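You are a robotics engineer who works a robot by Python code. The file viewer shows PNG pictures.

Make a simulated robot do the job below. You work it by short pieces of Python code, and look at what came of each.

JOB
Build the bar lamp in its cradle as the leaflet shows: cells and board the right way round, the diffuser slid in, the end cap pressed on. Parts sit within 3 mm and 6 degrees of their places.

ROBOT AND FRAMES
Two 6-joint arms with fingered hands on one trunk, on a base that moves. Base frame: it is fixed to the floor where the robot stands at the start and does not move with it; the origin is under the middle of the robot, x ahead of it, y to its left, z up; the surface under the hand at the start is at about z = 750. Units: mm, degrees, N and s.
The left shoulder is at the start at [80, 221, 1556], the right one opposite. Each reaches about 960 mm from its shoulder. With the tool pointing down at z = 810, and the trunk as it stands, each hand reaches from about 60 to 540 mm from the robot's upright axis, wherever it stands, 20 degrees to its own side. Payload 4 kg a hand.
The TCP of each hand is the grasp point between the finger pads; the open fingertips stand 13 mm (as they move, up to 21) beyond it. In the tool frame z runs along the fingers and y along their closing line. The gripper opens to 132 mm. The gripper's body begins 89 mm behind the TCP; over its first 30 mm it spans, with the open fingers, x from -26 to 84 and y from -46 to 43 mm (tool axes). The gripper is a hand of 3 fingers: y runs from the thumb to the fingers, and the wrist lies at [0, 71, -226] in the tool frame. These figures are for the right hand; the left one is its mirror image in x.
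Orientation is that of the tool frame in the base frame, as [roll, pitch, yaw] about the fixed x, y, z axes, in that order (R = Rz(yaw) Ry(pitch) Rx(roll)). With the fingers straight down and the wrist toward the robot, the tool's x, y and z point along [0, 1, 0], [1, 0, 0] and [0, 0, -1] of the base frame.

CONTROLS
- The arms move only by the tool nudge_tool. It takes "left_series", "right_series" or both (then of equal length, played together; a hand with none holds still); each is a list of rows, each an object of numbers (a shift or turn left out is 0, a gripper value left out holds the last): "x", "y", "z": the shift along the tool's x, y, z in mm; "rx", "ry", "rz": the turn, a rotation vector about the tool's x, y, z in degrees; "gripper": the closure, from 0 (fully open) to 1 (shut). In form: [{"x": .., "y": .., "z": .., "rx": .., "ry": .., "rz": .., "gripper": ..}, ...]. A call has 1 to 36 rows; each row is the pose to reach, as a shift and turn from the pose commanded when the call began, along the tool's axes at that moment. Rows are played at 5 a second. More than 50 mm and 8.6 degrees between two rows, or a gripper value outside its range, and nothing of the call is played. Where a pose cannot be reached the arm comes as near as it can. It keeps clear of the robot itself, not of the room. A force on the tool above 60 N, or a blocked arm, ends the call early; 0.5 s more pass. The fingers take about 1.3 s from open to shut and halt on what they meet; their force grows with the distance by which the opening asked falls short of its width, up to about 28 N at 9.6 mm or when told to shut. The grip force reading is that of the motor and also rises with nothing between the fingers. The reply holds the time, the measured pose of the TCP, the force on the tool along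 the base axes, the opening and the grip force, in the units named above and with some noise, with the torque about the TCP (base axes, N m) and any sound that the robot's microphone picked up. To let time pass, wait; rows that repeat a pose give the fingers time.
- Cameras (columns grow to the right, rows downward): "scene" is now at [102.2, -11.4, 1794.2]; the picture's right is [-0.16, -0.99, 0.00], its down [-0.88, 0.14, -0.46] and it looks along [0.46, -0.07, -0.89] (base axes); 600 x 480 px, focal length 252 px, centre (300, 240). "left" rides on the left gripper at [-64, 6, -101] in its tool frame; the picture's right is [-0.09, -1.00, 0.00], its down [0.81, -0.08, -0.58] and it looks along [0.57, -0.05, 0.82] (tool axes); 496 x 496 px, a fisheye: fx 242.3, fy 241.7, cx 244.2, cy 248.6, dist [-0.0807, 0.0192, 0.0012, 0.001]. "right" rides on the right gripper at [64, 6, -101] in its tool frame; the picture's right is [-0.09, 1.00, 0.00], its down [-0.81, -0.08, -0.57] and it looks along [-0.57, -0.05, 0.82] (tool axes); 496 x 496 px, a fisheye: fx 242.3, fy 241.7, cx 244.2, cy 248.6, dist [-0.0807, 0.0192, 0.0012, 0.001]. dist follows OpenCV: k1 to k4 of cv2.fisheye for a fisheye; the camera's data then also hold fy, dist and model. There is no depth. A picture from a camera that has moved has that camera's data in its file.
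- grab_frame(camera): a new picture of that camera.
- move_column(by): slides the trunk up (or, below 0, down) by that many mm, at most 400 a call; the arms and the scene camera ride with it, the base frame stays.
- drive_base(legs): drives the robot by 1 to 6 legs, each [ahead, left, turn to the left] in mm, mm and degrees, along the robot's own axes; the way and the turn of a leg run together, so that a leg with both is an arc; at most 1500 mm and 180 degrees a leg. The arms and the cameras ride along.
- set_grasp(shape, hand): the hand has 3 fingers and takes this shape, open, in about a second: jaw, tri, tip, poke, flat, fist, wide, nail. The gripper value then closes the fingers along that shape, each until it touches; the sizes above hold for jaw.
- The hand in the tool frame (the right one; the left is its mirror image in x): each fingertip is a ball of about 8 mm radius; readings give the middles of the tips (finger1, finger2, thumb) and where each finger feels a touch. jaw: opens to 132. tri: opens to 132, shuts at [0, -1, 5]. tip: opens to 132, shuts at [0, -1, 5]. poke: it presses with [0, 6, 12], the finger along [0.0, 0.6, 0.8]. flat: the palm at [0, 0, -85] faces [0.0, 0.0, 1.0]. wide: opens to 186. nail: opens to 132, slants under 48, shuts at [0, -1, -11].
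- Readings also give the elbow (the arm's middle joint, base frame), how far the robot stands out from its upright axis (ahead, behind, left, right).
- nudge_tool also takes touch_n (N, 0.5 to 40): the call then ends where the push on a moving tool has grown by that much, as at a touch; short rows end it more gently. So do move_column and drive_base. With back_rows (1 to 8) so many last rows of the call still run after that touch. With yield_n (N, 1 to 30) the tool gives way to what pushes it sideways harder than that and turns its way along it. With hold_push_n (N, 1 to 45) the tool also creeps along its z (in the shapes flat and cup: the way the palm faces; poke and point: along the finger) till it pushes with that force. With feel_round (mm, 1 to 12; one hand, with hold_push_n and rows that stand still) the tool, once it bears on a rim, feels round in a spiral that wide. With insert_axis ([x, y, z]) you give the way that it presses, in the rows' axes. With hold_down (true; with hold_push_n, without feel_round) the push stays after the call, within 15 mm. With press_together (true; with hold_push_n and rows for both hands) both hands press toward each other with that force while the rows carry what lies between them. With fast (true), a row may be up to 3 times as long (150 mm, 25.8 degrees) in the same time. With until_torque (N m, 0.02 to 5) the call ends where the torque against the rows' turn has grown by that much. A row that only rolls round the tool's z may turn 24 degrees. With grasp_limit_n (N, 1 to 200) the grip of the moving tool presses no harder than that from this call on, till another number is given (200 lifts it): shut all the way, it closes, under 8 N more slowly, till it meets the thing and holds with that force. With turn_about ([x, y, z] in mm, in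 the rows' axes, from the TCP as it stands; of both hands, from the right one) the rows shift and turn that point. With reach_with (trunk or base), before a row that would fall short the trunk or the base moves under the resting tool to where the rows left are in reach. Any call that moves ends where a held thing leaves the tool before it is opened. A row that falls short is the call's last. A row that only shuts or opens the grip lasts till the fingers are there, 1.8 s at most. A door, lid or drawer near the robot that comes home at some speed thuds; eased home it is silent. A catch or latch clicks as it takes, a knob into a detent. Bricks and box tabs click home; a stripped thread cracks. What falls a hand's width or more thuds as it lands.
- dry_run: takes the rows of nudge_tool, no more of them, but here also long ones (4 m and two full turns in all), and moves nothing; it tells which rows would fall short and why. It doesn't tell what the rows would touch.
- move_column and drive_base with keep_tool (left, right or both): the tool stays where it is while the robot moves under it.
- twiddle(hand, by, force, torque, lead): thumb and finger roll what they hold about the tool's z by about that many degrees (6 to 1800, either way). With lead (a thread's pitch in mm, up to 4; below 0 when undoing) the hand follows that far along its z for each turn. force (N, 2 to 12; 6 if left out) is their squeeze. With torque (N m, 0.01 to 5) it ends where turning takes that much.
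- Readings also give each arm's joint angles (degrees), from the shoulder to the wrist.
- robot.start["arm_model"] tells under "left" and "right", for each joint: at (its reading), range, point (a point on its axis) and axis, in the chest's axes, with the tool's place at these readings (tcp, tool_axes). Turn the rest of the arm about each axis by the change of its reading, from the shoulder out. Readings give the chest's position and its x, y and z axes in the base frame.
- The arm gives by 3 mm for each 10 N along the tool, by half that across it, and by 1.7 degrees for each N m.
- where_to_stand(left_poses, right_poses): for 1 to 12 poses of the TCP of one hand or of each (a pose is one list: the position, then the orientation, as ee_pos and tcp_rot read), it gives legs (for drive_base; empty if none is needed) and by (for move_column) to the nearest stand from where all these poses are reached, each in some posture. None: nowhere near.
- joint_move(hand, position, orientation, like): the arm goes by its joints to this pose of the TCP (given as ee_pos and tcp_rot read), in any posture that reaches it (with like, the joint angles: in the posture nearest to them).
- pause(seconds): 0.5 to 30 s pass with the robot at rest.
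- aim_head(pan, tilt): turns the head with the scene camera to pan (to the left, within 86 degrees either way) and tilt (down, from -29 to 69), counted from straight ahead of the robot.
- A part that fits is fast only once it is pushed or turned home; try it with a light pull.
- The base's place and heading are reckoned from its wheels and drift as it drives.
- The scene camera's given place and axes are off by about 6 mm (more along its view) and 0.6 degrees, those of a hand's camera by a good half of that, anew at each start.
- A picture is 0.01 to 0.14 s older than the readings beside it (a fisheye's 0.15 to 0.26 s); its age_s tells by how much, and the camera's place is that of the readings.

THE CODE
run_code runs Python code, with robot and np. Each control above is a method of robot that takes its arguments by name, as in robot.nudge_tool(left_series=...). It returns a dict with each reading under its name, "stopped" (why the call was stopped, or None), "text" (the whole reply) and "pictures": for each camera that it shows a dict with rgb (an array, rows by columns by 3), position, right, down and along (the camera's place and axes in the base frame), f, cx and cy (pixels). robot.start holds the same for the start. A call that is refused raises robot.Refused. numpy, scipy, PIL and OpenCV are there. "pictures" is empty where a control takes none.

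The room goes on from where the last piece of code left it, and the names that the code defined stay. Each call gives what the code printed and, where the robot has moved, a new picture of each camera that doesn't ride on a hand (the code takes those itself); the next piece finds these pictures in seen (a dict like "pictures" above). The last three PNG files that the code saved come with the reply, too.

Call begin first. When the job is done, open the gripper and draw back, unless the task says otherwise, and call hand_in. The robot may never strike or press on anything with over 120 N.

Request:
begin()

```text
The code runs in /workdir/runs/start0.
time_s: 0.0
left_ee_pos: [600.8, 219.9, 940.5]
left_tcp_rot: [-179.9, -0.1, 90.0]
left_ft_force: [-0.5, 0.3, 0.5]
left_ft_torque: [0.01, -0.02, -0.02]
left_opening: 131.7
left_grip_force: 0.0
left_shape: jaw
left_fingertips: [[-11.4, 73.2, 5.0], [13.0, 74.0, 4.9], [0.4, -74.3, 4.5]]
left_joint angles: [0.0, 39.1, 0.0, 36.9, 0.0, -115.9, 0.0]
left_elbow: [343.4, 221.3, 1287.6]
right_ee_pos: [568.1, -399.6, 943.9]
right_tcp_rot: [-179.9, 0.0, 90.0]
right_ft_force: [0.3, 0.4, 0.5]
right_ft_torque: [-0.04, -0.01, 0.0]
right_opening: 132.0
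right_grip_force: 0.1
right_shape: jaw
right_fingertips: [[11.0, 74.8, 5.1], [-11.7, 74.3, 4.2], [-0.2, -75.1, 4.3]]
right_joint angles: [17.8, 37.2, 0.0, 40.7, -12.6, -115.8, -19.4]
right_elbow: [325.5, -299.5, 1281.1]
trunk travel left (down, up): [-808.0, 32.0]
robot x, y, heading: [-1.5, 2.4, -0.1]
stands out: [727.0, 290.0, 292.0, 449.0]
chest position: [5.6, -2.0, 1554.8]
chest axes: [[1.0, 0.0, -0.0035], [0.0, 1.0, 0.0005], [0.0035, -0.0005, 1.0]]
head pan, tilt: [-9.0, 62.2]
at 0 s; pictures: scene
```

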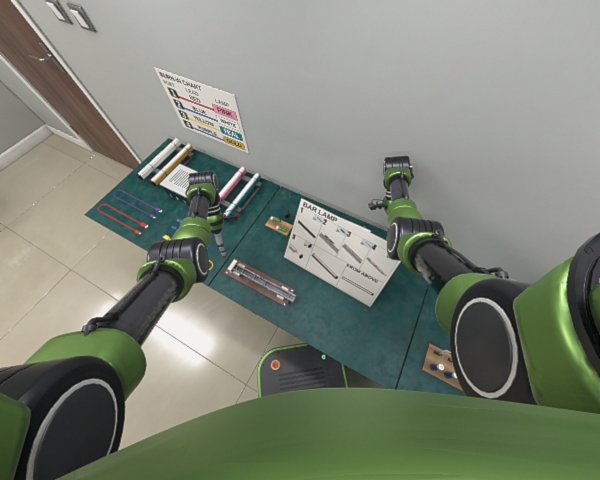

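```python
from PIL import Image
import pprint
print(robot.start.keys())
pprint.pprint(robot.start['arm_model'])
def save(p,name,s=2):
    im=Image.fromarray(p['rgb']); im=im.resize((im.width*s,im.height*s),Image.LANCZOS); im.save(name)
P={}
for c in ['scene','left','right']:
    r=robot.grab_frame(camera=c)
    P[c]=r['pictures'][c]
    print({k:v for k,v in P[c].items() if k!='rgb'})
    save(P[c],c+'.png')
print(r['text'])
```

```text
dict_keys(['stopped', 'text', 'time_s', 'left_ee_pos', 'left_tcp_rot', 'left_ft_force', 'left_ft_torque', 'left_opening', 'left_grip_force', 'left_shape', 'left_fingertips', 'left_joint angles', 'left_elbow', 'right_ee_pos', 'right_tcp_rot', 'right_ft_force', 'right_ft_torque', 'right_opening', 'right_grip_force', 'right_shape', 'right_fingertips', 'right_joint angles', 'right_elbow', 'trunk travel left (down, up)', 'robot x, y, heading', 'stands out', 'chest position', 'chest axes', 'head pan, tilt', 'pictures', 'arm_model'])
{'left': {'at': [0.0, 39.07, 0.0, 36.93, 0.0, -115.92, 0.0],
          'axis': [[-0.0035, 0.0005, 1.0],
                   [0.0, -1.0, 0.0005],
                   [0.0, 0.0, 0.0],
                   [0.0, -1.0, 0.0005],
                   [-0.9711, 0.0001, 0.2386],
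                   [0.0, -1.0, 0.0004],
                   [0.6391, 0.0003, 0.7692]],
          'point': [[74.2, 221.7, 103.9],
                    [74.6, 221.6, 0.3],
                    [145.8, 221.6, -86.8],
                    [341.3, 221.5, -266.0],
                    [438.5, 221.4, -329.0],
                    [664.4, 221.4, -384.5],
                    [619.6, 221.4, -438.3]],
          'range': [[-107.0, 107.0],
                    [-66.0, 124.0],
                    [0.0, 0.0],
                    [2.0, 147.0],
                    [-164.0, 164.0],
                    [-115.0, 115.0],
                    [-172.0, 172.0]],
          'slides': [False, False, False, False, False, False, False],
          'tcp': [594.8, 221.3, -610.4],
          'tool_axes': [[0.0, 1.0, -0.0005],
                        [1.0, 0.0, 0.0049],
                        [0.0049, -0.0005, -1.0]]},
 'right': {'at': [17.77, 37.17, 0.0, 40.68, -12.55, -115.81, -19.35],
           'axis': [[0.0035, -0.0005, -1.0],
                    [-0.3052, -0.9523, -0.0006],
                    [0.0, 0.0, 0.0],
                    [-0.3052, -0.9523, -0.0006],
                    [0.9317, -0.2985, -0.2069],
                    [-0.2552, -0.9434, 0.212],
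                    [-0.6383, -0.0004, -0.7698]],
           'point': [[74.2, -220.0, 104.1],
                     [74.6, -220.1, 0.5],
                     [139.6, -240.9, -88.9],
                     [320.1, -298.6, -274.5],
                     [414.6, -328.8, -334.2],
                     [631.3, -398.3, -382.4],
                     [586.6, -398.3, -436.2]],
           'range': [[-107.0, 107.0],
                     [-66.0, 124.0],
                     [0.0, 0.0],
                     [2.0, 147.0],
                     [-164.0, 164.0],
                     [-115.0, 115.0],
                     [-172.0, 172.0]],
           'slides': [False, False, False, False, False, False, False],
           'tcp': [561.9, -398.4, -608.4],
           'tool_axes': [[0.0001, 1.0, -0.0005],
                         [1.0, -0.0001, 0.0058],
                         [0.0058, -0.0005, -1.0]]}}
{'position': array([ 102.2,  -11.4, 1794.2]), 'right': array([-1.572e-01, -9.876e-01,  1.000e-04]), 'down': array([-0.8753,  0.1393, -0.4631]), 'along': array([ 0.4573, -0.0729, -0.8863]), 'f': 251.5, 'cx': 300.0, 'cy': 240.0, 'age_s': 0.012}
{'position': array([ 607.8,  156.1, 1042.1]), 'right': array([-0.9956, -0.094 ,  0.0017]), 'down': array([-0.0758,  0.8128,  0.5775]), 'along': array([-0.0556,  0.5749, -0.8163]), 'f': 242.3, 'cx': 244.2, 'cy': 248.6, 'fy': 241.7, 'dist': array([-0.0807,  0.0192,  0.0012,  0.001 ]), 'model': 'fisheye', 'age_s': 0.251}
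{'position': array([ 574.9, -335.4, 1043.2]), 'right': array([ 0.9956, -0.0936, -0.001 ]), 'down': array([-0.076 , -0.8137,  0.5763]), 'along': array([-0.0548, -0.5737, -0.8173]), 'f': 242.3, 'cx': 244.2, 'cy': 248.6, 'fy': 241.7, 'dist': array([-0.0807,  0.0192,  0.0012,  0.001 ]), 'model': 'fisheye', 'age_s': 0.231}
taken
at 0 s; pictures: scene.png, left.png, right.png
```

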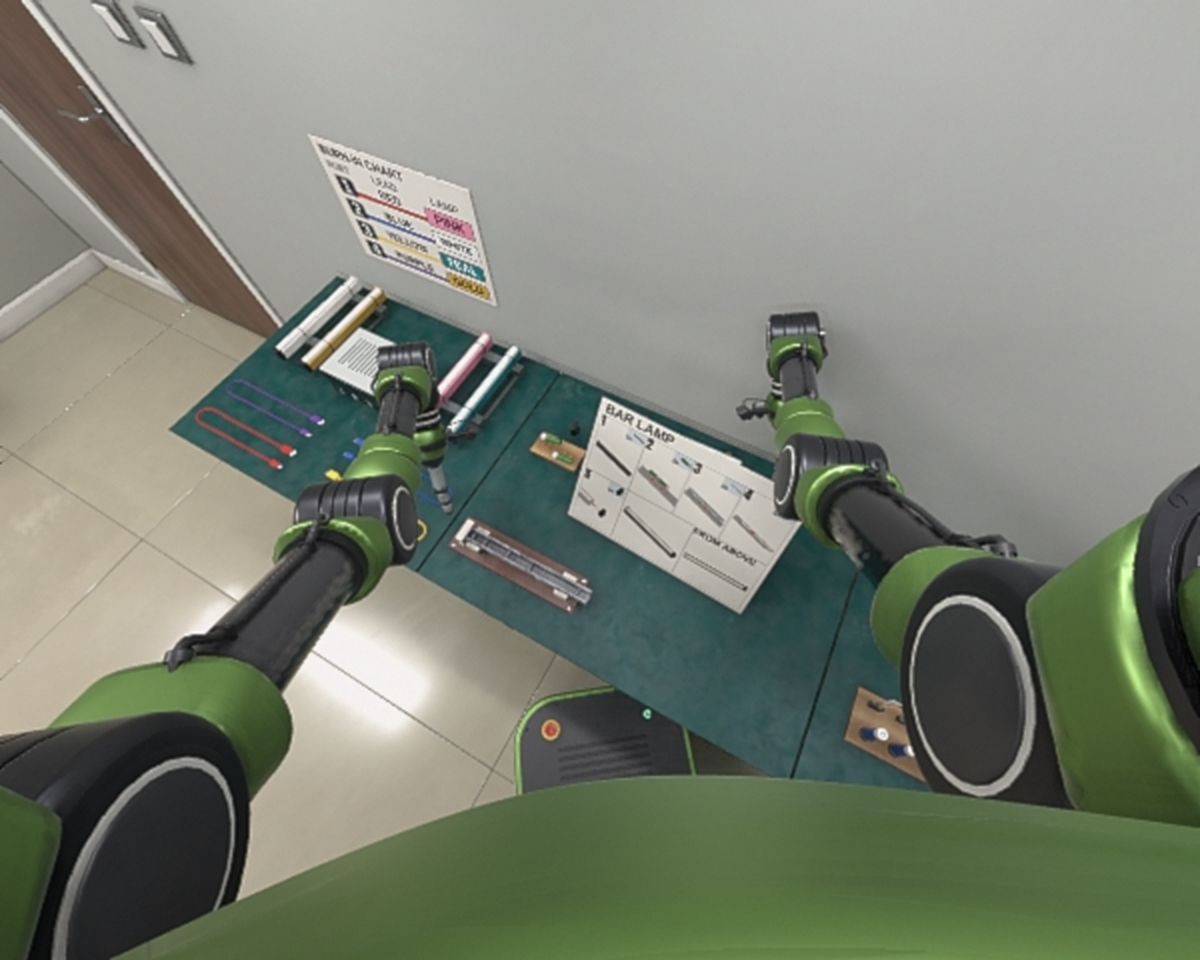

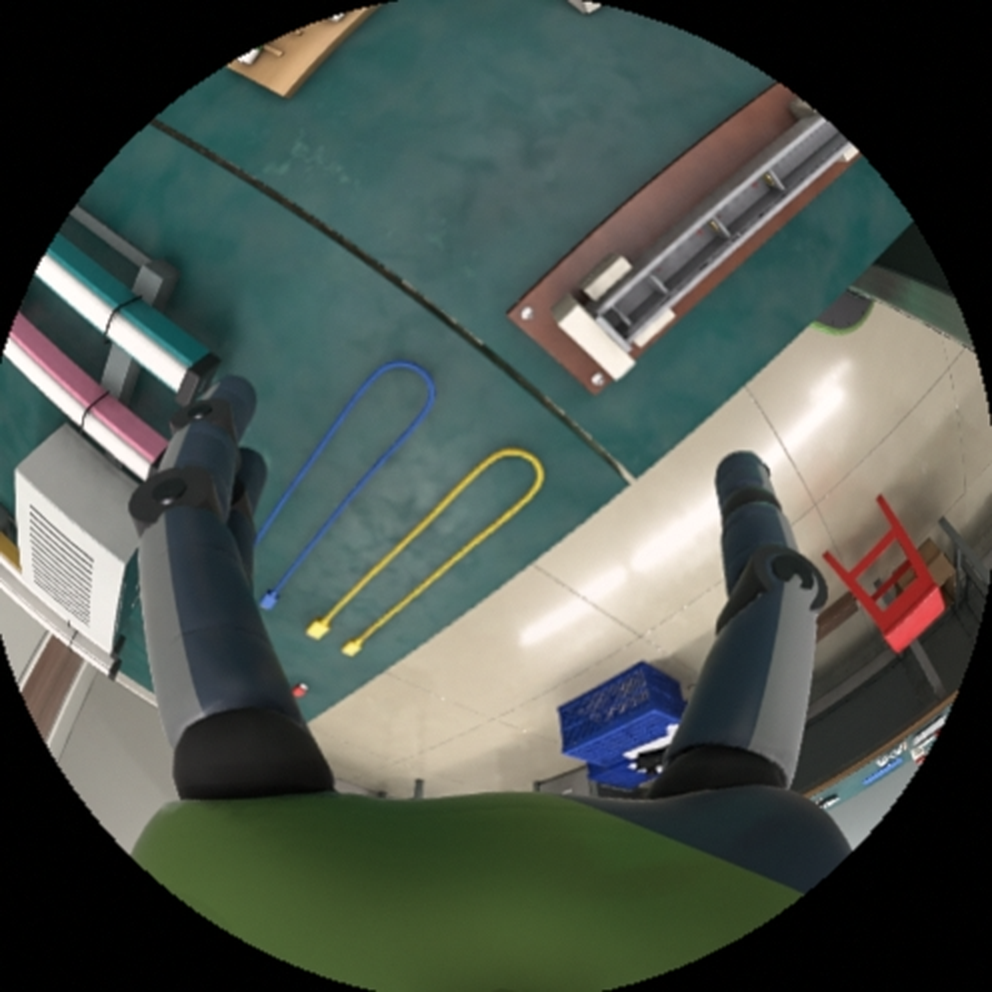

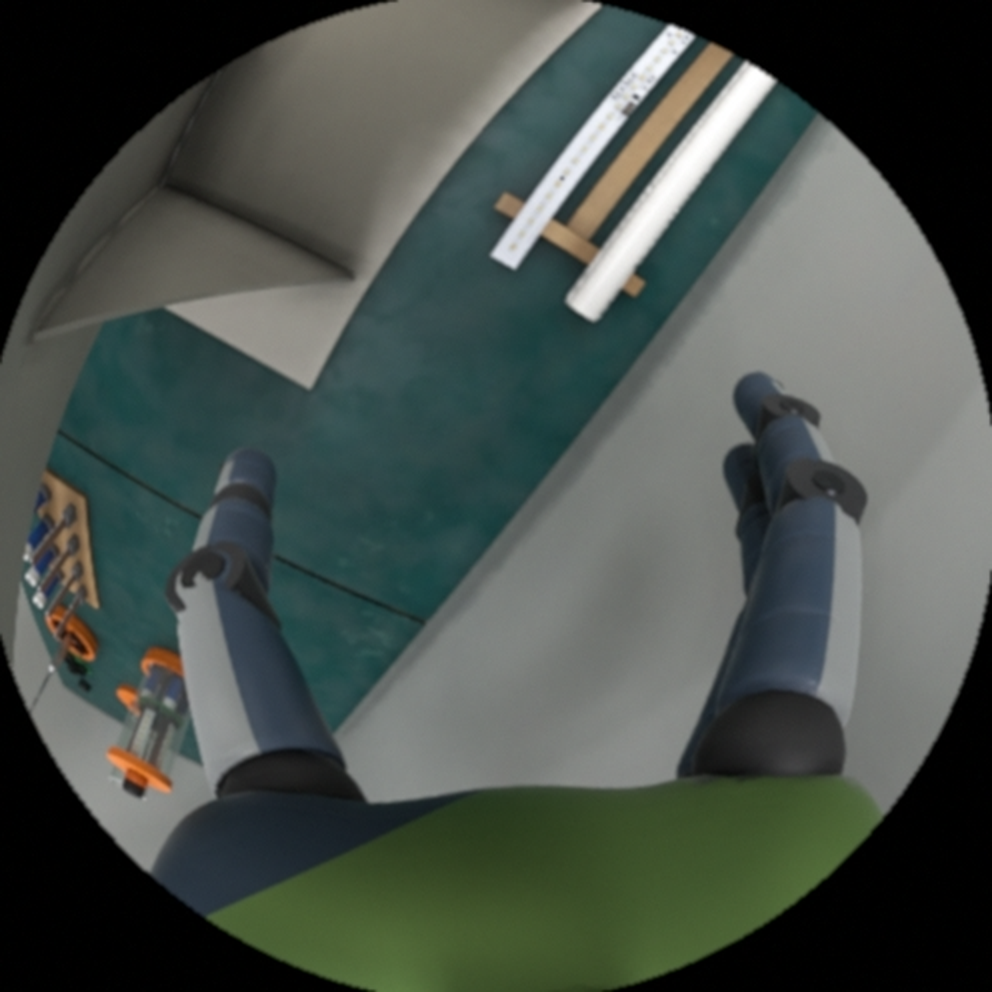

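```python
import cv2
from scipy.spatial.transform import Rotation as Rot
def ray(p,u,v):
    if 'dist' in p:
        K=np.array([[p['f'],0,p['cx']],[0,p['fy'],p['cy']],[0,0,1.]])
        xd=(u-p['cx'])/p['f']; yd=(v-p['cy'])/p['fy']; td=np.hypot(xd,yd)
        k=p['dist']; t=td
        for _ in range(20):
            t=t-(t*(1+k[0]*t**2+k[1]*t**4+k[2]*t**6+k[3]*t**8)-td)/(1+3*k[0]*t**2+5*k[1]*t**4+7*k[2]*t**6+9*k[3]*t**8)
        s=np.sin(t)/max(td,1e-9)
        d=xd*s*p['right']+yd*s*p['down']+np.cos(t)*p['along']
    else:
        d=(u-p['cx'])/p['f']*p['right']+(v-p['cy'])/p['f']*p['down']+p['along']
    return d/np.linalg.norm(d)
def hit(p,u,v,z):
    d=ray(p,u,v); return p['position']+d*(z-p['position'][2])/d[2]
def proj(p,X):
    X=np.asarray(X,float); D=X-p['position']
    x=D@p['right']; y=D@p['down']; z=D@p['along']
    if 'dist' in p:
        r=np.hypot(x,y); t=np.arctan2(r,z); k=p['dist']
        td=t*(1+k[0]*t**2+k[1]*t**4+k[2]*t**6+k[3]*t**8)
        s=td/np.maximum(r,1e-9)
        return np.stack([p['cx']+p['f']*x*s,p['cy']+p['fy']*y*s],-1)
    z=np.where(z>1,z,1e-3)
    return np.stack([p['cx']+p['f']*x/z,p['cy']+p['f']*y/z],-1)
def planeview(p,O,eu,ev,W,H,sc):
    # O centre, eu right, ev down; sc px/mm
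    uu,vv=np.meshgrid((np.arange(W)-W/2)/sc,(np.arange(H)-H/2)/sc)
    X=np.asarray(O)+uu[...,None]*np.asarray(eu)+vv[...,None]*np.asarray(ev)
    m=proj(p,X).astype(np.float32)
    return cv2.remap(p['rgb'],m[...,0],m[...,1],cv2.INTER_CUBIC)
def tri(obs):
    A=np.zeros((3,3));b=np.zeros(3)
    for p,u,v in obs:
        d=ray(p,u,v);M=np.eye(3)-np.outer(d,d);A+=M;b+=M@p['position']
    X=np.linalg.solve(A,b)
    return X,[np.round(proj(p,X)-[u,v],1) for p,u,v in obs]
np.set_printoptions(precision=1,suppress=True)
s=P['scene']
for n,(u,v) in dict(front1=(85,215),front2=(395,389),back1=(170,138),back2=(280,186),back3=(385,231),seam1f=(208,286),seam1b=(280,186),seam2f=(396,388),seam2b=(430,284),cr1=(224,273),cr2=(233,258),cr3=(286,306),cr4=(295,291),tray=(275,226),cap=(287,215),lf1=(284,257),lf2=(370,307)).items():
    print(n,hit(s,u,v,750))
im=Image.fromarray(s['rgb']).crop((260,180,420,320)).resize((1280,1120),Image.LANCZOS); im.save('a.png')
Image.fromarray(planeview(s,[450,-50,750],[0,-1,0],[-1,0,0],1200,1000,1)).save('b.png')
```

```text
front1 [945.5 929.9 750. ]
front2 [  -6.3 -338.4  750. ]
back1 [1437.9  558.3  750. ]
back2 [975.  -43.6 750. ]
back3 [ 625.1 -505.7  750. ]
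seam1f [483.6 326.1 750. ]
seam1b [975.  -43.6 750. ]
seam2f [  -3.9 -342.9  750. ]
seam2b [ 342.8 -614.9  750. ]
cr1 [532.1 257.4 750. ]
cr2 [597.9 215.9 750. ]
cr3 [347.1   7.9 750. ]
cr4 [403.6 -38.1 750. ]
tray [735.2   9.9 750. ]
cap [788.7 -55.8 750. ]
lf1 [566.6 -12.1 750. ]
lf2 [ 288.7 -332.7  750. ]
at 0 s; pictures: a.png, b.png
```

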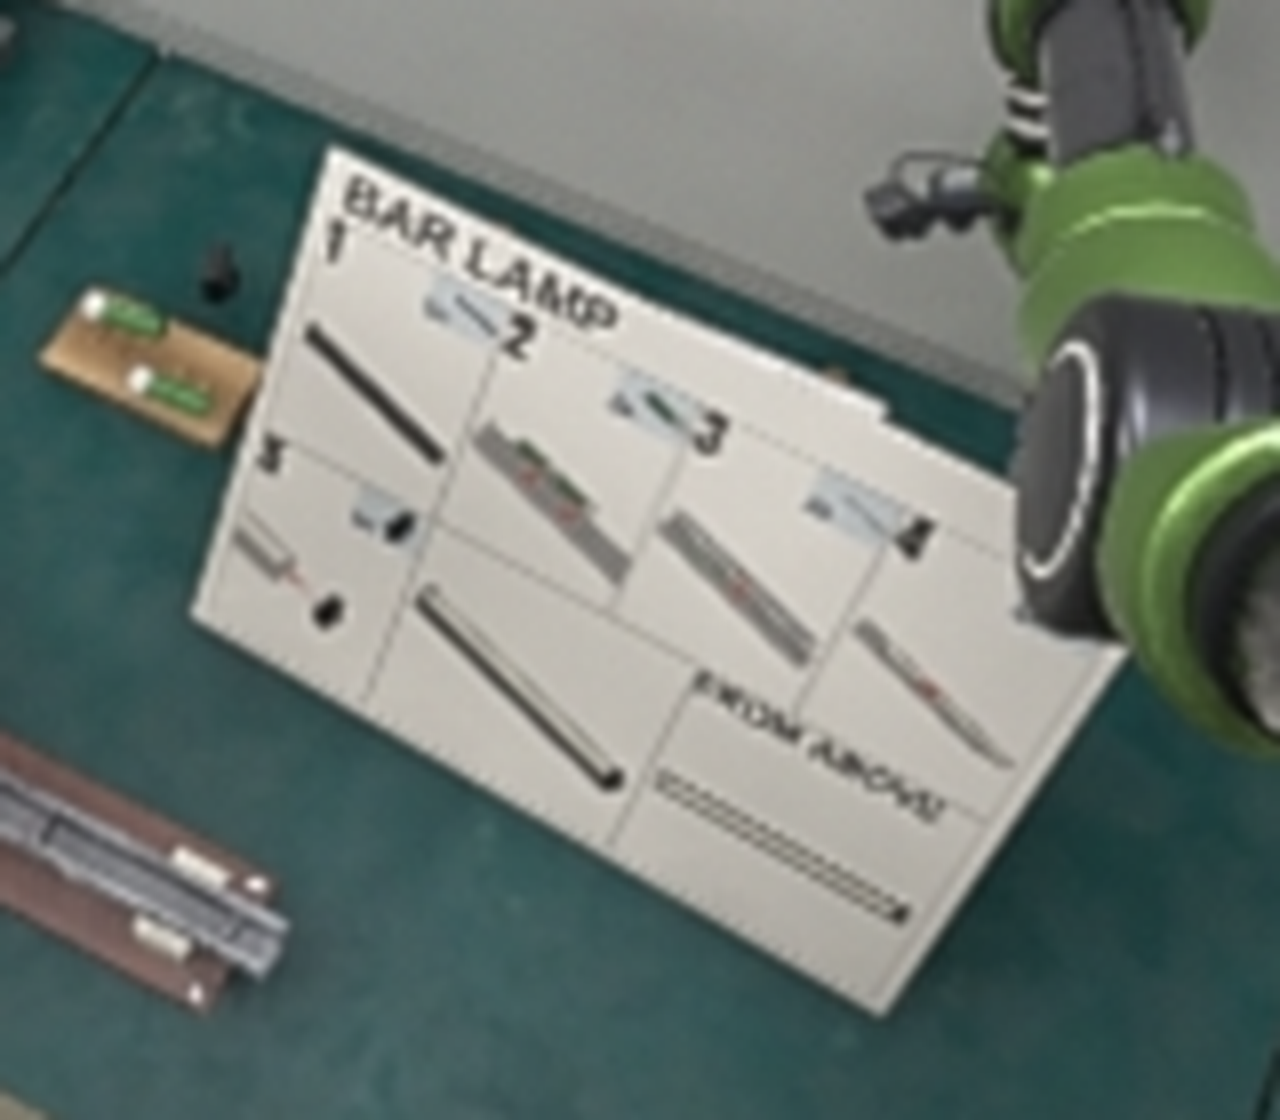

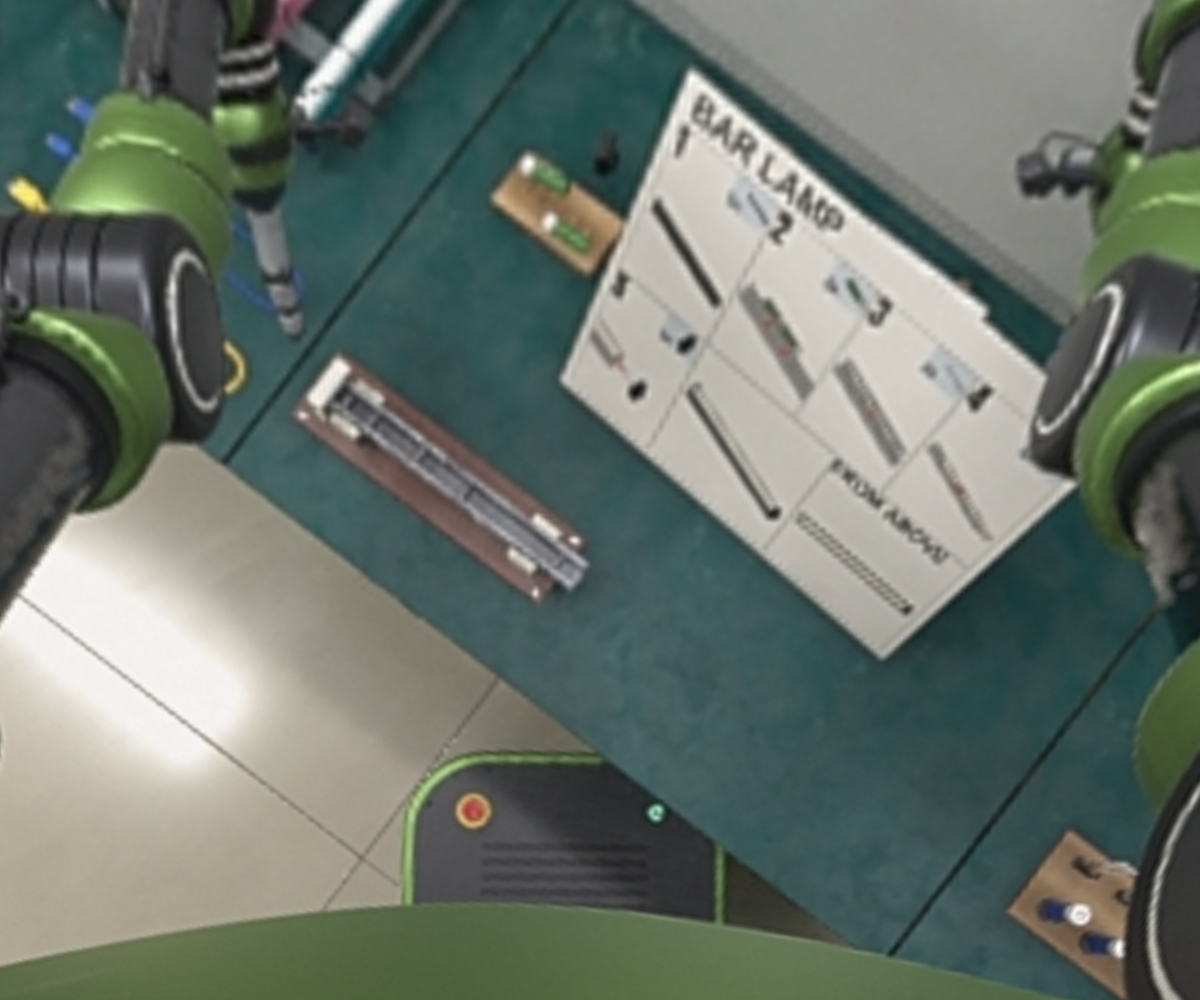

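```python
ang=np.radians(-36.9)
A_=np.array([np.cos(ang),np.sin(ang),0]); L_=np.array([-np.sin(ang),np.cos(ang),0]); Z_=np.array([0,0,1.])
Bm=np.stack([A_,L_,Z_],1)
def b2w(v): return Bm@np.asarray(v,float)
def w2b(v): return Bm.T@np.asarray(v,float)
from PIL import ImageDraw
def topview(p,a,l,z,W=1000,H=800,sc=2,step=50,name=None):
    im=Image.fromarray(planeview(p,b2w([a,l,z]),-L_,-A_,W,H,sc))
    d=ImageDraw.Draw(im)
    if step:
        for aa in range(int((a-H/2/sc)//step*step),int(a+H/2/sc)+step,step):
            y=H/2-(aa-a)*sc; d.line([(0,y),(12,y)],fill=(255,255,0)); d.text((14,y-5),str(aa),fill=(255,255,0))
            for ll in range(int((l-W/2/sc)//step*step),int(l+W/2/sc)+step,step):
                x=W/2-(ll-l)*sc; d.line([(x-2,y),(x+2,y)],fill=(255,0,255)); d.line([(x,y-2),(x,y+2)],fill=(255,0,255))
        for ll in range(int((l-W/2/sc)//step*step),int(l+W/2/sc)+step,step):
            x=W/2-(ll-l)*sc; d.line([(x,0),(x,12)],fill=(255,255,0)); d.text((x-8,14),str(ll),fill=(255,255,0))
    if name: im.save(name)
    return im
topview(P['right'],600,50,760,1200,900,1.6,name='a.png')
topview(P['left'],450,450,760,1200,900,1.6,name='b.png')
AM=robot.start['arm_model']
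def fk_chest(h,q):
    m=AM[h]; T=np.eye(4); pts=[]
    for i in range(7):
        ax=np.array(m['axis'][i]); pt=np.array(m['point'][i])
        pts.append(T[:3,:3]@pt+T[:3,3])
        if np.linalg.norm(ax)<0.5: continue
        R=Rot.from_rotvec(ax/np.linalg.norm(ax)*np.radians(q[i]-m['at'][i])).as_matrix()
        M=np.eye(4); M[:3,:3]=R; M[:3,3]=pt-R@pt; T=T@M
    return T[:3,:3]@np.array(m['tcp'])+T[:3,3], T[:3,:3]@np.array(m['tool_axes']).T, np.array(pts)
print(fk_chest('left',AM['left']['at']))
for k in ['left_ee_pos','right_ee_pos','left_elbow','right_elbow']: print(k,w2b(robot.start[k]))
print([m for m in dir(robot) if not m.startswith('_')])
```

```text
(array([ 594.8,  221.3, -610.4]), array([[ 0.,  1.,  0.],
       [ 1.,  0., -0.],
       [-0.,  0., -1.]]), array([[  74.2,  221.7,  103.9],
       [  74.6,  221.6,    0.3],
       [ 145.8,  221.6,  -86.8],
       [ 341.3,  221.5, -266. ],
       [ 438.5,  221.4, -329. ],
       [ 664.4,  221.4, -384.5],
       [ 619.6,  221.4, -438.3]]))
left_ee_pos [348.4 536.6 940.5]
right_ee_pos [694.2  21.5 943.9]
left_elbow [ 141.7  383.2 1287.6]
right_elbow [ 440.1  -44.1 1281.1]
['Refused', 'start']
at 0 s; pictures: a.png, b.png
```

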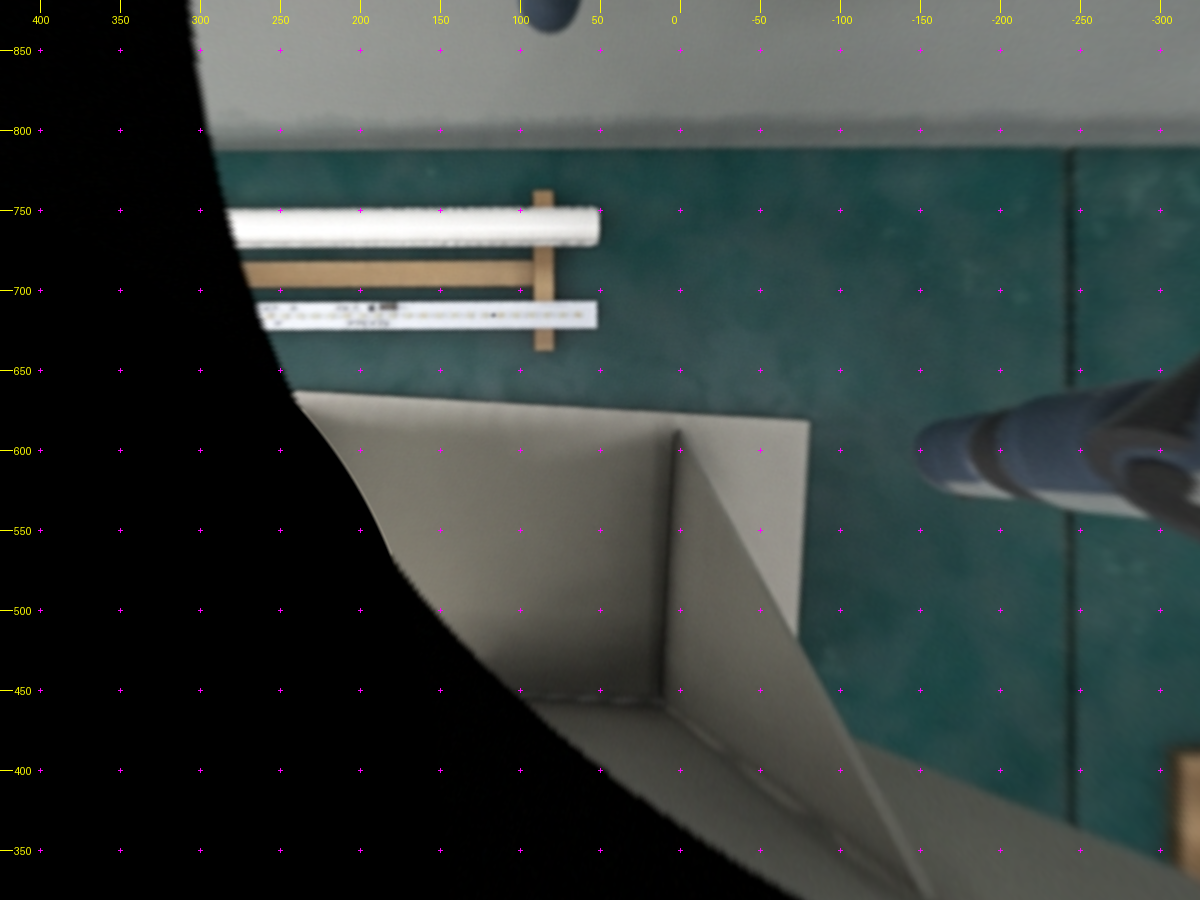

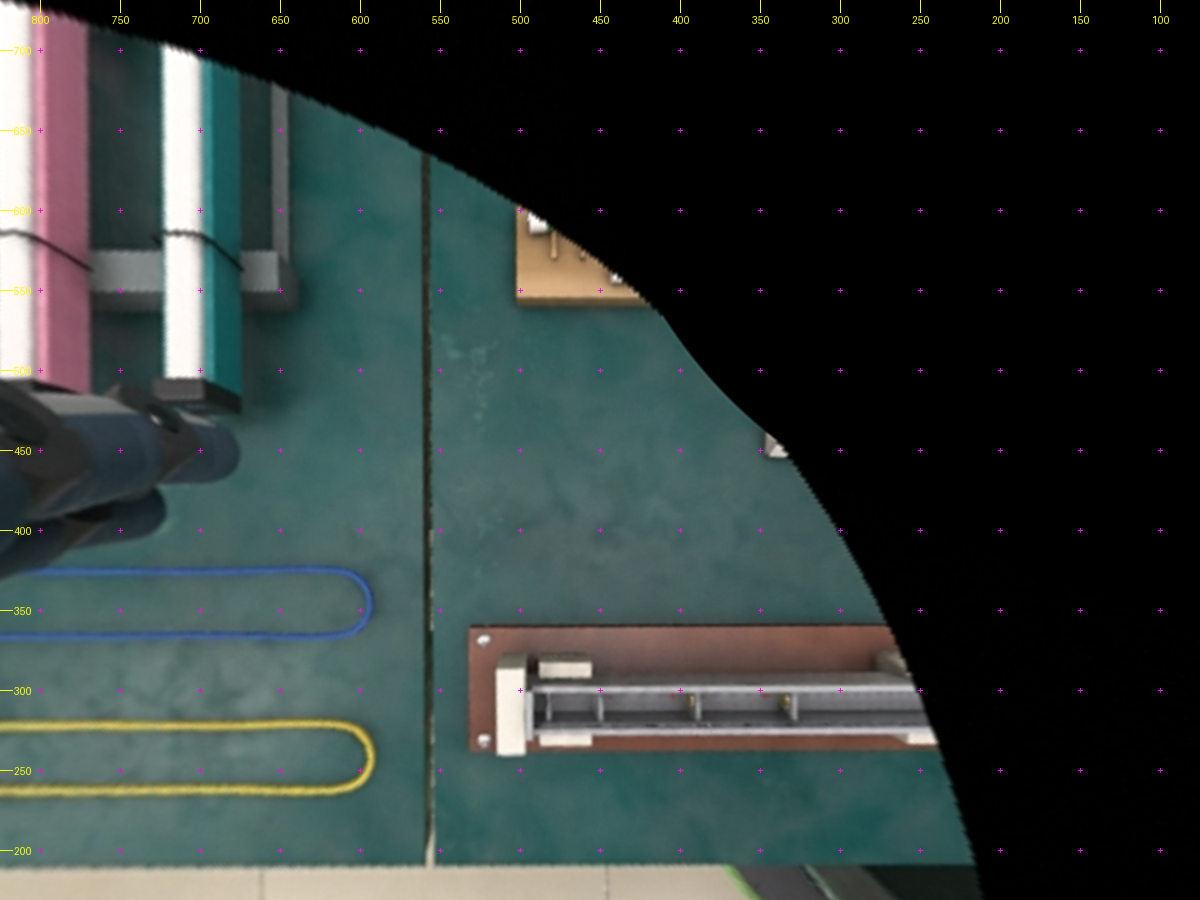

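```python
s=P['scene']
BL=hit(s,260+192/8-.5,180+615/8-.5,753); BR=hit(s,260+880/8-.5,180+1017/8-.5,753)
print(w2b(BL),w2b(BR),np.linalg.norm(BL-BR))
e=(BR-BL)/np.linalg.norm(BR-BL)
for z in [900,950,1000,1025,1050]:
    TL=hit(s,260+330/8-.5,180+147/8-.5,z); TR=hit(s,260+1128/8-.5,180+652/8-.5,z)
    print(z,w2b(TL),w2b(TR),np.linalg.norm(TL-TR),(TL-BL)@e,(TR-BR)@e,np.linalg.norm(TL-BL))
from scipy.optimize import least_squares
ST=dict(robot.start)
def upd(r):
    for k,v in r.items():
        if k not in('pictures',): ST[k]=v
    return r
def Rof(rpy): return Rot.from_euler('xyz',rpy,degrees=True).as_matrix()
def rpy(R): return Rot.from_matrix(R).as_euler('xyz',degrees=True)
def pose(h): return np.array(ST[h+'_ee_pos'],float),Rof(ST[h+'_tcp_rot'])
def chest(): return np.array(ST['chest position'],float),np.array(ST['chest axes'],float).T
def fk(h,q,ch=None):
    cp,cR=ch or chest(); p,R,pts=fk_chest(h,q)
    return cp+cR@p,cR@R,cp+pts@cR.T
JI=[0,1,3,4,5,6]
def ik(h,p,R,q0=None,ch=None,margin=1):
    q0=np.array(ST[h+'_joint angles'] if q0 is None else q0,float)
    rg=np.array(AM[h]['range']); lo=rg[JI,0]+margin; hi=rg[JI,1]-margin
    def f(x):
        q=np.zeros(7); q[JI]=x; pp,RR,_=fk(h,q,ch)
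        return np.r_[pp-p,np.degrees(Rot.from_matrix(RR@R.T).as_rotvec())*4]
    r=least_squares(f,np.clip(q0[JI],lo+.01,hi-.01),bounds=(lo,hi),max_nfev=60)
    q=np.zeros(7); q[JI]=r.x
    return q,np.linalg.norm(r.fun)
for h in ['left','right']:
    p,R,pts=fk(h,ST[h+'_joint angles']); print(p,pose(h)[0],rpy(R)); print(np.array([w2b(x) for x in pts]))
```

```text
[461.  333.2 753. ] [430.2 -89.9 753. ] 424.27019656207005
900 [688.  365.2 900. ] [ 601.7 -113.7  900. ] 486.5406698628445 -48.3418111768249 11.220475194271216 272.31311087015615
950 [654.5 347.7 950. ] [ 573.  -104.4  950. ] 459.3353092129426 -28.456321377273557 4.0520350601854265 276.49698631101916
1000 [ 620.9  330.2 1000. ] [ 544.3  -95.1 1000. ] 432.1299485630407 -8.5708315777222 -3.116405073900364 294.2884019790035
1025 [ 604.2  321.4 1025. ] [ 530.   -90.5 1025. ] 418.52726823808985 1.3719133220534725 -6.700625140943195 307.62038492168404
1050 [ 587.4  312.7 1050. ] [ 515.6  -85.8 1050. ] 404.9245879131389 11.314658221829148 -10.28484520798612 323.4496416022454
[598.5 219.6 942.5] [600.8 219.9 940.5] [179.9  -0.   90. ]
[[ -67.8  223.8 1658.6]
 [ -67.7  223.8 1554.9]
 [ -11.   266.4 1467.6]
 [ 144.9  383.4 1287.9]
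 [ 222.5  441.6 1224.5]
 [ 403.   577.2 1168.2]
 [ 367.   550.2 1114.6]]
[ 565.7 -400.6  944.6] [ 568.1 -399.6  943.9] [179.8   0.   90. ]
[[ 197.4 -129.4 1658.5]
 [ 197.5 -129.5 1554.9]
 [ 261.7 -107.2 1465.3]
 [ 440.3  -45.4 1279.2]
 [ 533.9  -12.9 1219.2]
 [ 748.8   61.4 1170.4]
 [ 713.    34.5 1116.7]]
at 0 s; pictures: none, as the robot has not moved
```

```python
WALL=805.
LF=[np.array(x,float) for x in ([461,333,750],[430,-90,750],[573,-100,1030],[604,325,1030])]
def leaf_pts():
    pts=[]
    for s_ in np.linspace(0,1,44):
        for t in np.linspace(0,1,32):
            pts.append((LF[0]*(1-s_)+LF[1]*s_)*(1-t)+(LF[3]*(1-s_)+LF[2]*s_)*t)
    for s_ in (0.2,0.8):
        b0=LF[0]*(1-s_)+LF[1]*s_; t0=LF[3]*(1-s_)+LF[2]*s_; r0=b0+[178,-13,0]
        for u in np.linspace(0,1,28):
            for v in np.linspace(0,1,14):
                pts.append((b0*(1-v)+r0*v)*(1-u)+t0*u)
    return np.array(pts)
from scipy.spatial import cKDTree
LT=cKDTree(leaf_pts())
def spheres(h,q,ch=None,half=75):
    p,R,pts=fk(h,q,ch); sg=1 if h=='right' else -1
    S=[]
    for t in np.linspace(0,1,5): S.append(('upper',pts[2]*(1-t)+pts[3]*t,65))
    S.append(('elbow',pts[3],70))
    for t in np.linspace(0,1,7): S.append(('fore',pts[4]*(1-t)+pts[5]*t,48 if t<.3 else 40))
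    S.append(('wrist',pts[5],52)); S.append(('fl',pts[6],42))
    T=lambda v:p+R@np.array([v[0]*sg,v[1],v[2]],float)
    S+= [('palm',T([0,0,-115]),48),('palm',T([0,15,-145]),45),('cam',T([68,6,-108]),26)]
    for x,y in((12,1),(-12,1),(0,-1)):
        S.append(('tip',T([x,y*half,5]),9)); S.append(('fing',T([x,y*(half*.7+20),-35]),13)); S.append(('fing',T([x,y*(half*.3+30),-70]),14))
    return S
def clear(h,q,ch=None,half=75):
    out={}
    for n,c,r in spheres(h,q,ch,half):
        b=w2b(c)
        for k,d in (('wall',WALL-b[0]-r),('leaf',LT.query(b)[0]-r),('table',b[2]-750-r if n not in('tip','fing') else 999)):
            if k not in out or d<out[k][0]: out[k]=(round(d),n)
    return out
def Rb(yaw=0,tilt=0,side=0):
    # fingers down, tool y along +a; yaw about vertical; tilt: fingers lean toward +a(after yaw); side: fingers lean toward +l
    R0=np.array([[0,1,0],[1,0,0],[0,0,-1.]]).T
    return Bm@Rot.from_euler('z',yaw,degrees=True).as_matrix()@Rot.from_euler('y',-tilt,degrees=True).as_matrix()@Rot.from_euler('x',side,degrees=True).as_matrix()@R0
CMD={h:pose(h) for h in('left','right')}
def sync(h=None):
    for k in ([h] if h else ['left','right']): CMD[k]=pose(k)
def interp(p0,R0,p1,R1,step=30,astep=6,ease=True,nmin=1):
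    rv=Rot.from_matrix(R0.T@R1).as_rotvec()
    n=max(np.linalg.norm(p1-p0)/step,np.degrees(np.linalg.norm(rv))/astep)
    if ease and n>2:
        n=int(np.ceil(n))+2; w=np.ones(n); w[[0,-1]]=.33; w[[1,-2]]=.67; ts=np.cumsum(w)/w.sum()
    else:
        n=max(int(np.ceil(n)),nmin); ts=np.arange(1,n+1)/n
    return [(p0+(p1-p0)*t,R0@Rot.from_rotvec(rv*t).as_matrix()) for t in ts]
def check(h,path,half=75,verbose=True,ch=None,q=None):
    q=np.array(ST[h+'_joint angles']) if q is None else q; worst={}; emax=0; dq=0
    for p,R in path:
        q1,e=ik(h,p,R,q,ch,margin=-1); emax=max(emax,e); dq=max(dq,np.abs(q1-q).max()); q=q1
        for k,v in clear(h,q,ch,half).items():
            if k not in worst or v[0]<worst[k][0]: worst[k]=v
    if verbose: print(h,'ikerr',round(emax,1),'dq',round(dq),'q',q,worst)
    return emax,worst,q
def rows_of(h,path,grip=None):
    p0,R0=CMD[h]; rows=[]
    for p,R in path:
        d=R0.T@(p-p0); rv=np.degrees(Rot.from_matrix(R0.T@R).as_rotvec())
        r=dict(x=float(d[0]),y=float(d[1]),z=float(d[2]),rx=float(rv[0]),ry=float(rv[1]),rz=float(rv[2]))
        if grip is not None: r['gripper']=float(grip)
        rows.append(r)
    return rows
def status(h):
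    p,R=pose(h); e=np.degrees(Rot.from_matrix(R@CMD[h][1].T).as_rotvec())
    print(h,'at',w2b(p),'err',w2b(p-CMD[h][0]),w2b(e),'F',w2b(ST[h+'_ft_force']),'open',ST[h+'_opening'],'gf',ST[h+'_grip_force'],'q',np.array(ST[h+'_joint angles']),'stop',ST['stopped'])
def play(h,path,grip=None,quiet=False,**kw):
    r=None
    for i in range(0,len(path),36):
        part=path[i:i+36]
        r=upd(robot.nudge_tool(**{h+'_series':rows_of(h,part,grip)},**kw))
        if r['stopped']:
            print('STOPPED',r['stopped']); sync(h); break
        CMD[h]=part[-1]
    if not quiet: status(h)
    return r
def mkpath(h,wps,step=30,astep=6,ease=True):
    p0,R0=CMD[h]; path=[]
    for b,R in wps:
        p=b2w(b) if b is not None else p0; R=R0 if R is None else R
        path+=interp(p0,R0,p,R,step,astep,ease); p0,R0=p,R
    return path
def go(h,wps,step=30,astep=6,grip=None,half=75,minclear=8,force=False,**kw):
    path=mkpath(h,wps,step,astep)
    e,w,q=check(h,path,half)
    if not force and (e>4 or min(v[0] for v in w.values())<minclear): raise RuntimeError('path not ok')
    return play(h,path,grip,**kw)
print(clear('right',ST['right_joint angles']),clear('left',ST['left_joint angles']))
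wp=[([694,21,1000],Rb(36.9,10)),([680,15,1100],Rb(36.9,28)),([480,-20,1120],Rb(20,35))]
for i in range(1,4): check('right',mkpath('right',wp[:i]))
print(robot.dry_run(right_series=rows_of('right',mkpath('right',wp)))['text'])
```

```text
{'wall': (4, 'wrist'), 'leaf': (34, 'tip'), 'table': (262, 'palm')} {'wall': (350, 'wrist'), 'leaf': (227, 'cam'), 'table': (260, 'palm')}
right ikerr 33.3 dq 17 q [  19.4   26.4    0.    66.   -10.9 -116.   -23.3] {'wall': (8, 'wrist'), 'leaf': (48, 'tip'), 'table': (274, 'palm')}
right ikerr 44.7 dq 17 q [  22.7   10.5    0.   103.8   -4.6 -116.   -25.2] {'wall': (8, 'wrist'), 'leaf': (40, 'fing'), 'table': (274, 'palm')}
right ikerr 47.6 dq 17 q [  15.3  -24.2    0.   141.8    0.1 -116.     1.6] {'wall': (8, 'wrist'), 'leaf': (-4, 'tip'), 'table': (274, 'palm')}
right hand would fall short: row 1, 2, 3, 4, 5, 6, 7, 8, 9, 10, 11, 12, 13, 14, 15, 16, 17 (row 1: joint 5 at its end (1 is at the shoulder); short by 28.0 mm and 5.0 degrees; no clear posture reaches the last pose from here; it does with the base 0.0 mm ahead and 450.0 to the left; it does with the tool turned by [5.0, -13.0, 6.0] degrees about the base axes; with reach_with the robot looks for a place from which the rows are in reach)
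right fingertips at the last pose, as now bent (base frame): [[434.0, -310.0, 1158.0], [427.0, -333.0, 1158.0], [314.0, -286.0, 1074.0]]
at 0 s; pictures: scene
```

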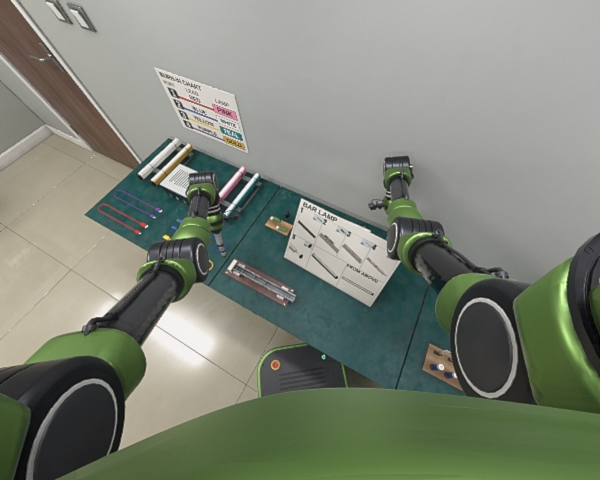

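```python
for wp in ([([705,25,960],Rb(36.9,15)),([700,20,1020],Rb(36.9,35)),([690,15,1110],Rb(36.9,60)),([560,-60,1130],Rb(25,70))],
           [([700,25,945],Rb(36.9,8)),([705,25,1000],Rb(36.9,27)),([700,20,1120],Rb(36.9,60)),([560,-100,1130],Rb(15,70))]):
  for i in range(1,5): check('right',mkpath('right',wp[:i]),half=30)
  print(robot.dry_run(right_series=rows_of('right',mkpath('right',wp)))['text'])
```

```text
right ikerr 0.0 dq 8 q [  19.6   25.9    0.    64.1   -8.9 -113.5  -21.5] {'wall': (6, 'wrist'), 'leaf': (45, 'cam'), 'table': (263, 'palm')}
right ikerr 0.0 dq 8 q [  23.4   12.3    0.    92.1   -2.1 -109.   -24.1] {'wall': (6, 'wrist'), 'leaf': (45, 'cam'), 'table': (263, 'palm')}
right ikerr 0.0 dq 8 q [ 29.3   0.3   0.  113.6   9.7 -96.2 -26.8] {'wall': (6, 'wrist'), 'leaf': (45, 'cam'), 'table': (263, 'palm')}
right ikerr 0.0 dq 8 q [ 39.9 -28.4   0.  135.9  13.7 -80.7 -26.9] {'wall': (6, 'wrist'), 'leaf': (45, 'cam'), 'table': (263, 'palm')}
right hand would fall short: row 2, 25, 26 (row 2: joint 5 at its end (1 is at the shoulder); short by 5.0 mm and 3.0 degrees; no clear posture reaches the last pose from here; it does with the base 100.0 mm ahead and 0.0 to the left; it does with the tool turned by [3.0, 15.0, 0.0] degrees about the base axes; with reach_with the robot looks for a place from which the rows are in reach)
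right fingertips at the last pose, as now bent (base frame): [[442.0, -378.0, 1198.0], [437.0, -401.0, 1198.0], [389.0, -379.0, 1058.0]]
right ikerr 0.0 dq 6 q [  18.5   31.1    0.    52.5  -10.6 -114.   -20.2] {'wall': (12, 'wrist'), 'leaf': (44, 'cam'), 'table': (261, 'palm')}
right ikerr 0.0 dq 8 q [  21.5   17.7    0.    82.6   -5.1 -112.3  -23. ] {'wall': (12, 'wrist'), 'leaf': (44, 'cam'), 'table': (261, 'palm')}
right ikerr 0.0 dq 8 q [ 28.8   2.3   0.  113.1   9.6 -97.6 -26. ] {'wall': (12, 'wrist'), 'leaf': (44, 'cam'), 'table': (261, 'palm')}
right ikerr 0.0 dq 8 q [ 42.9 -30.3   0.  136.9  10.6 -78.5 -20.5] {'wall': (12, 'wrist'), 'leaf': (44, 'cam'), 'table': (261, 'palm')}
right hand would fall short: row 24, 25 (row 24: the arm would meet the robot's body; short by 20.0 mm and 3.0 degrees; no clear posture reaches the last pose from here; it does with the base 100.0 mm ahead and 0.0 to the left; it does with the tool turned by [6.0, 14.0, 0.0] degrees about the base axes; with reach_with the robot looks for a place from which the rows are in reach)
right fingertips at the last pose, as now bent (base frame): [[418.0, -415.0, 1198.0], [409.0, -438.0, 1198.0], [366.0, -407.0, 1058.0]]
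at 0 s; pictures: scene
```

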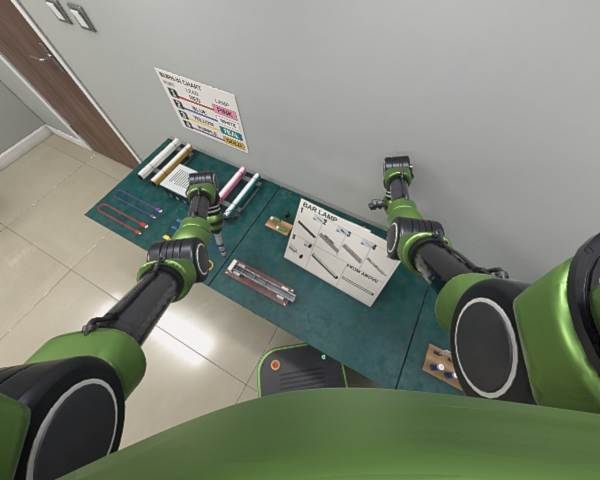

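```python
def snap(c,name=None,s=2):
    r=robot.grab_frame(camera=c); p=r['pictures'][c]
    if name: save(p,name,s)
    return p
def grip(h,g,n=3,**kw):
    return play(h,[CMD[h]]*n,grip=g,**kw)
grip('right',0.7)
go('right',[([700,25,945],Rb(36.9,8)),([705,25,1000],Rb(36.9,27))],step=20,astep=4,half=30,minclear=0)
robot.pause(seconds=.5)
PR1=snap('right','a.png')
go('right',[([700,20,1120],Rb(36.9,60))],step=20,astep=4,half=30)
robot.pause(seconds=.5)
PR2=snap('right','b.png')
```

```text
right at [694.1  21.  943.5] err [-0.1 -0.6 -0.4] [ 0.1  0.1 -0. ] F [-0.3 -0.6 -0.9] open 39.2 gf 0.0 q [  17.8   37.2    0.    40.5  -12.6 -115.7  -19.4] stop None
right ikerr 0.0 dq 7 q [  21.5   17.7    0.    82.6   -5.1 -112.3  -23. ] {'wall': (4, 'wrist'), 'leaf': (44, 'cam'), 'table': (261, 'palm')}
right at [ 704.1   23.7 1000.9] err [-0.9 -1.3  0.9] [ 0.2  0.1 -0. ] F [ 0.5 -0.4  1. ] open 39.2 gf 0.1 q [  21.8   17.1    0.    83.8   -5.  -112.8  -23.3] stop None
right ikerr 0.0 dq 4 q [ 28.9   2.4   0.  112.8   9.6 -97.5 -26.2] {'wall': (61, 'tip'), 'leaf': (58, 'cam'), 'table': (308, 'palm')}
right at [ 697.3   20.5 1120.8] err [-2.7  0.5  0.8] [0.1 0.1 0.2] F [-0.1  0.7 -0.1] open 39.2 gf 0.0 q [ 29.1   1.7   0.  113.9   9.8 -97.8 -26.2] stop None
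at 10 s; pictures: scene, a.png, b.png
```

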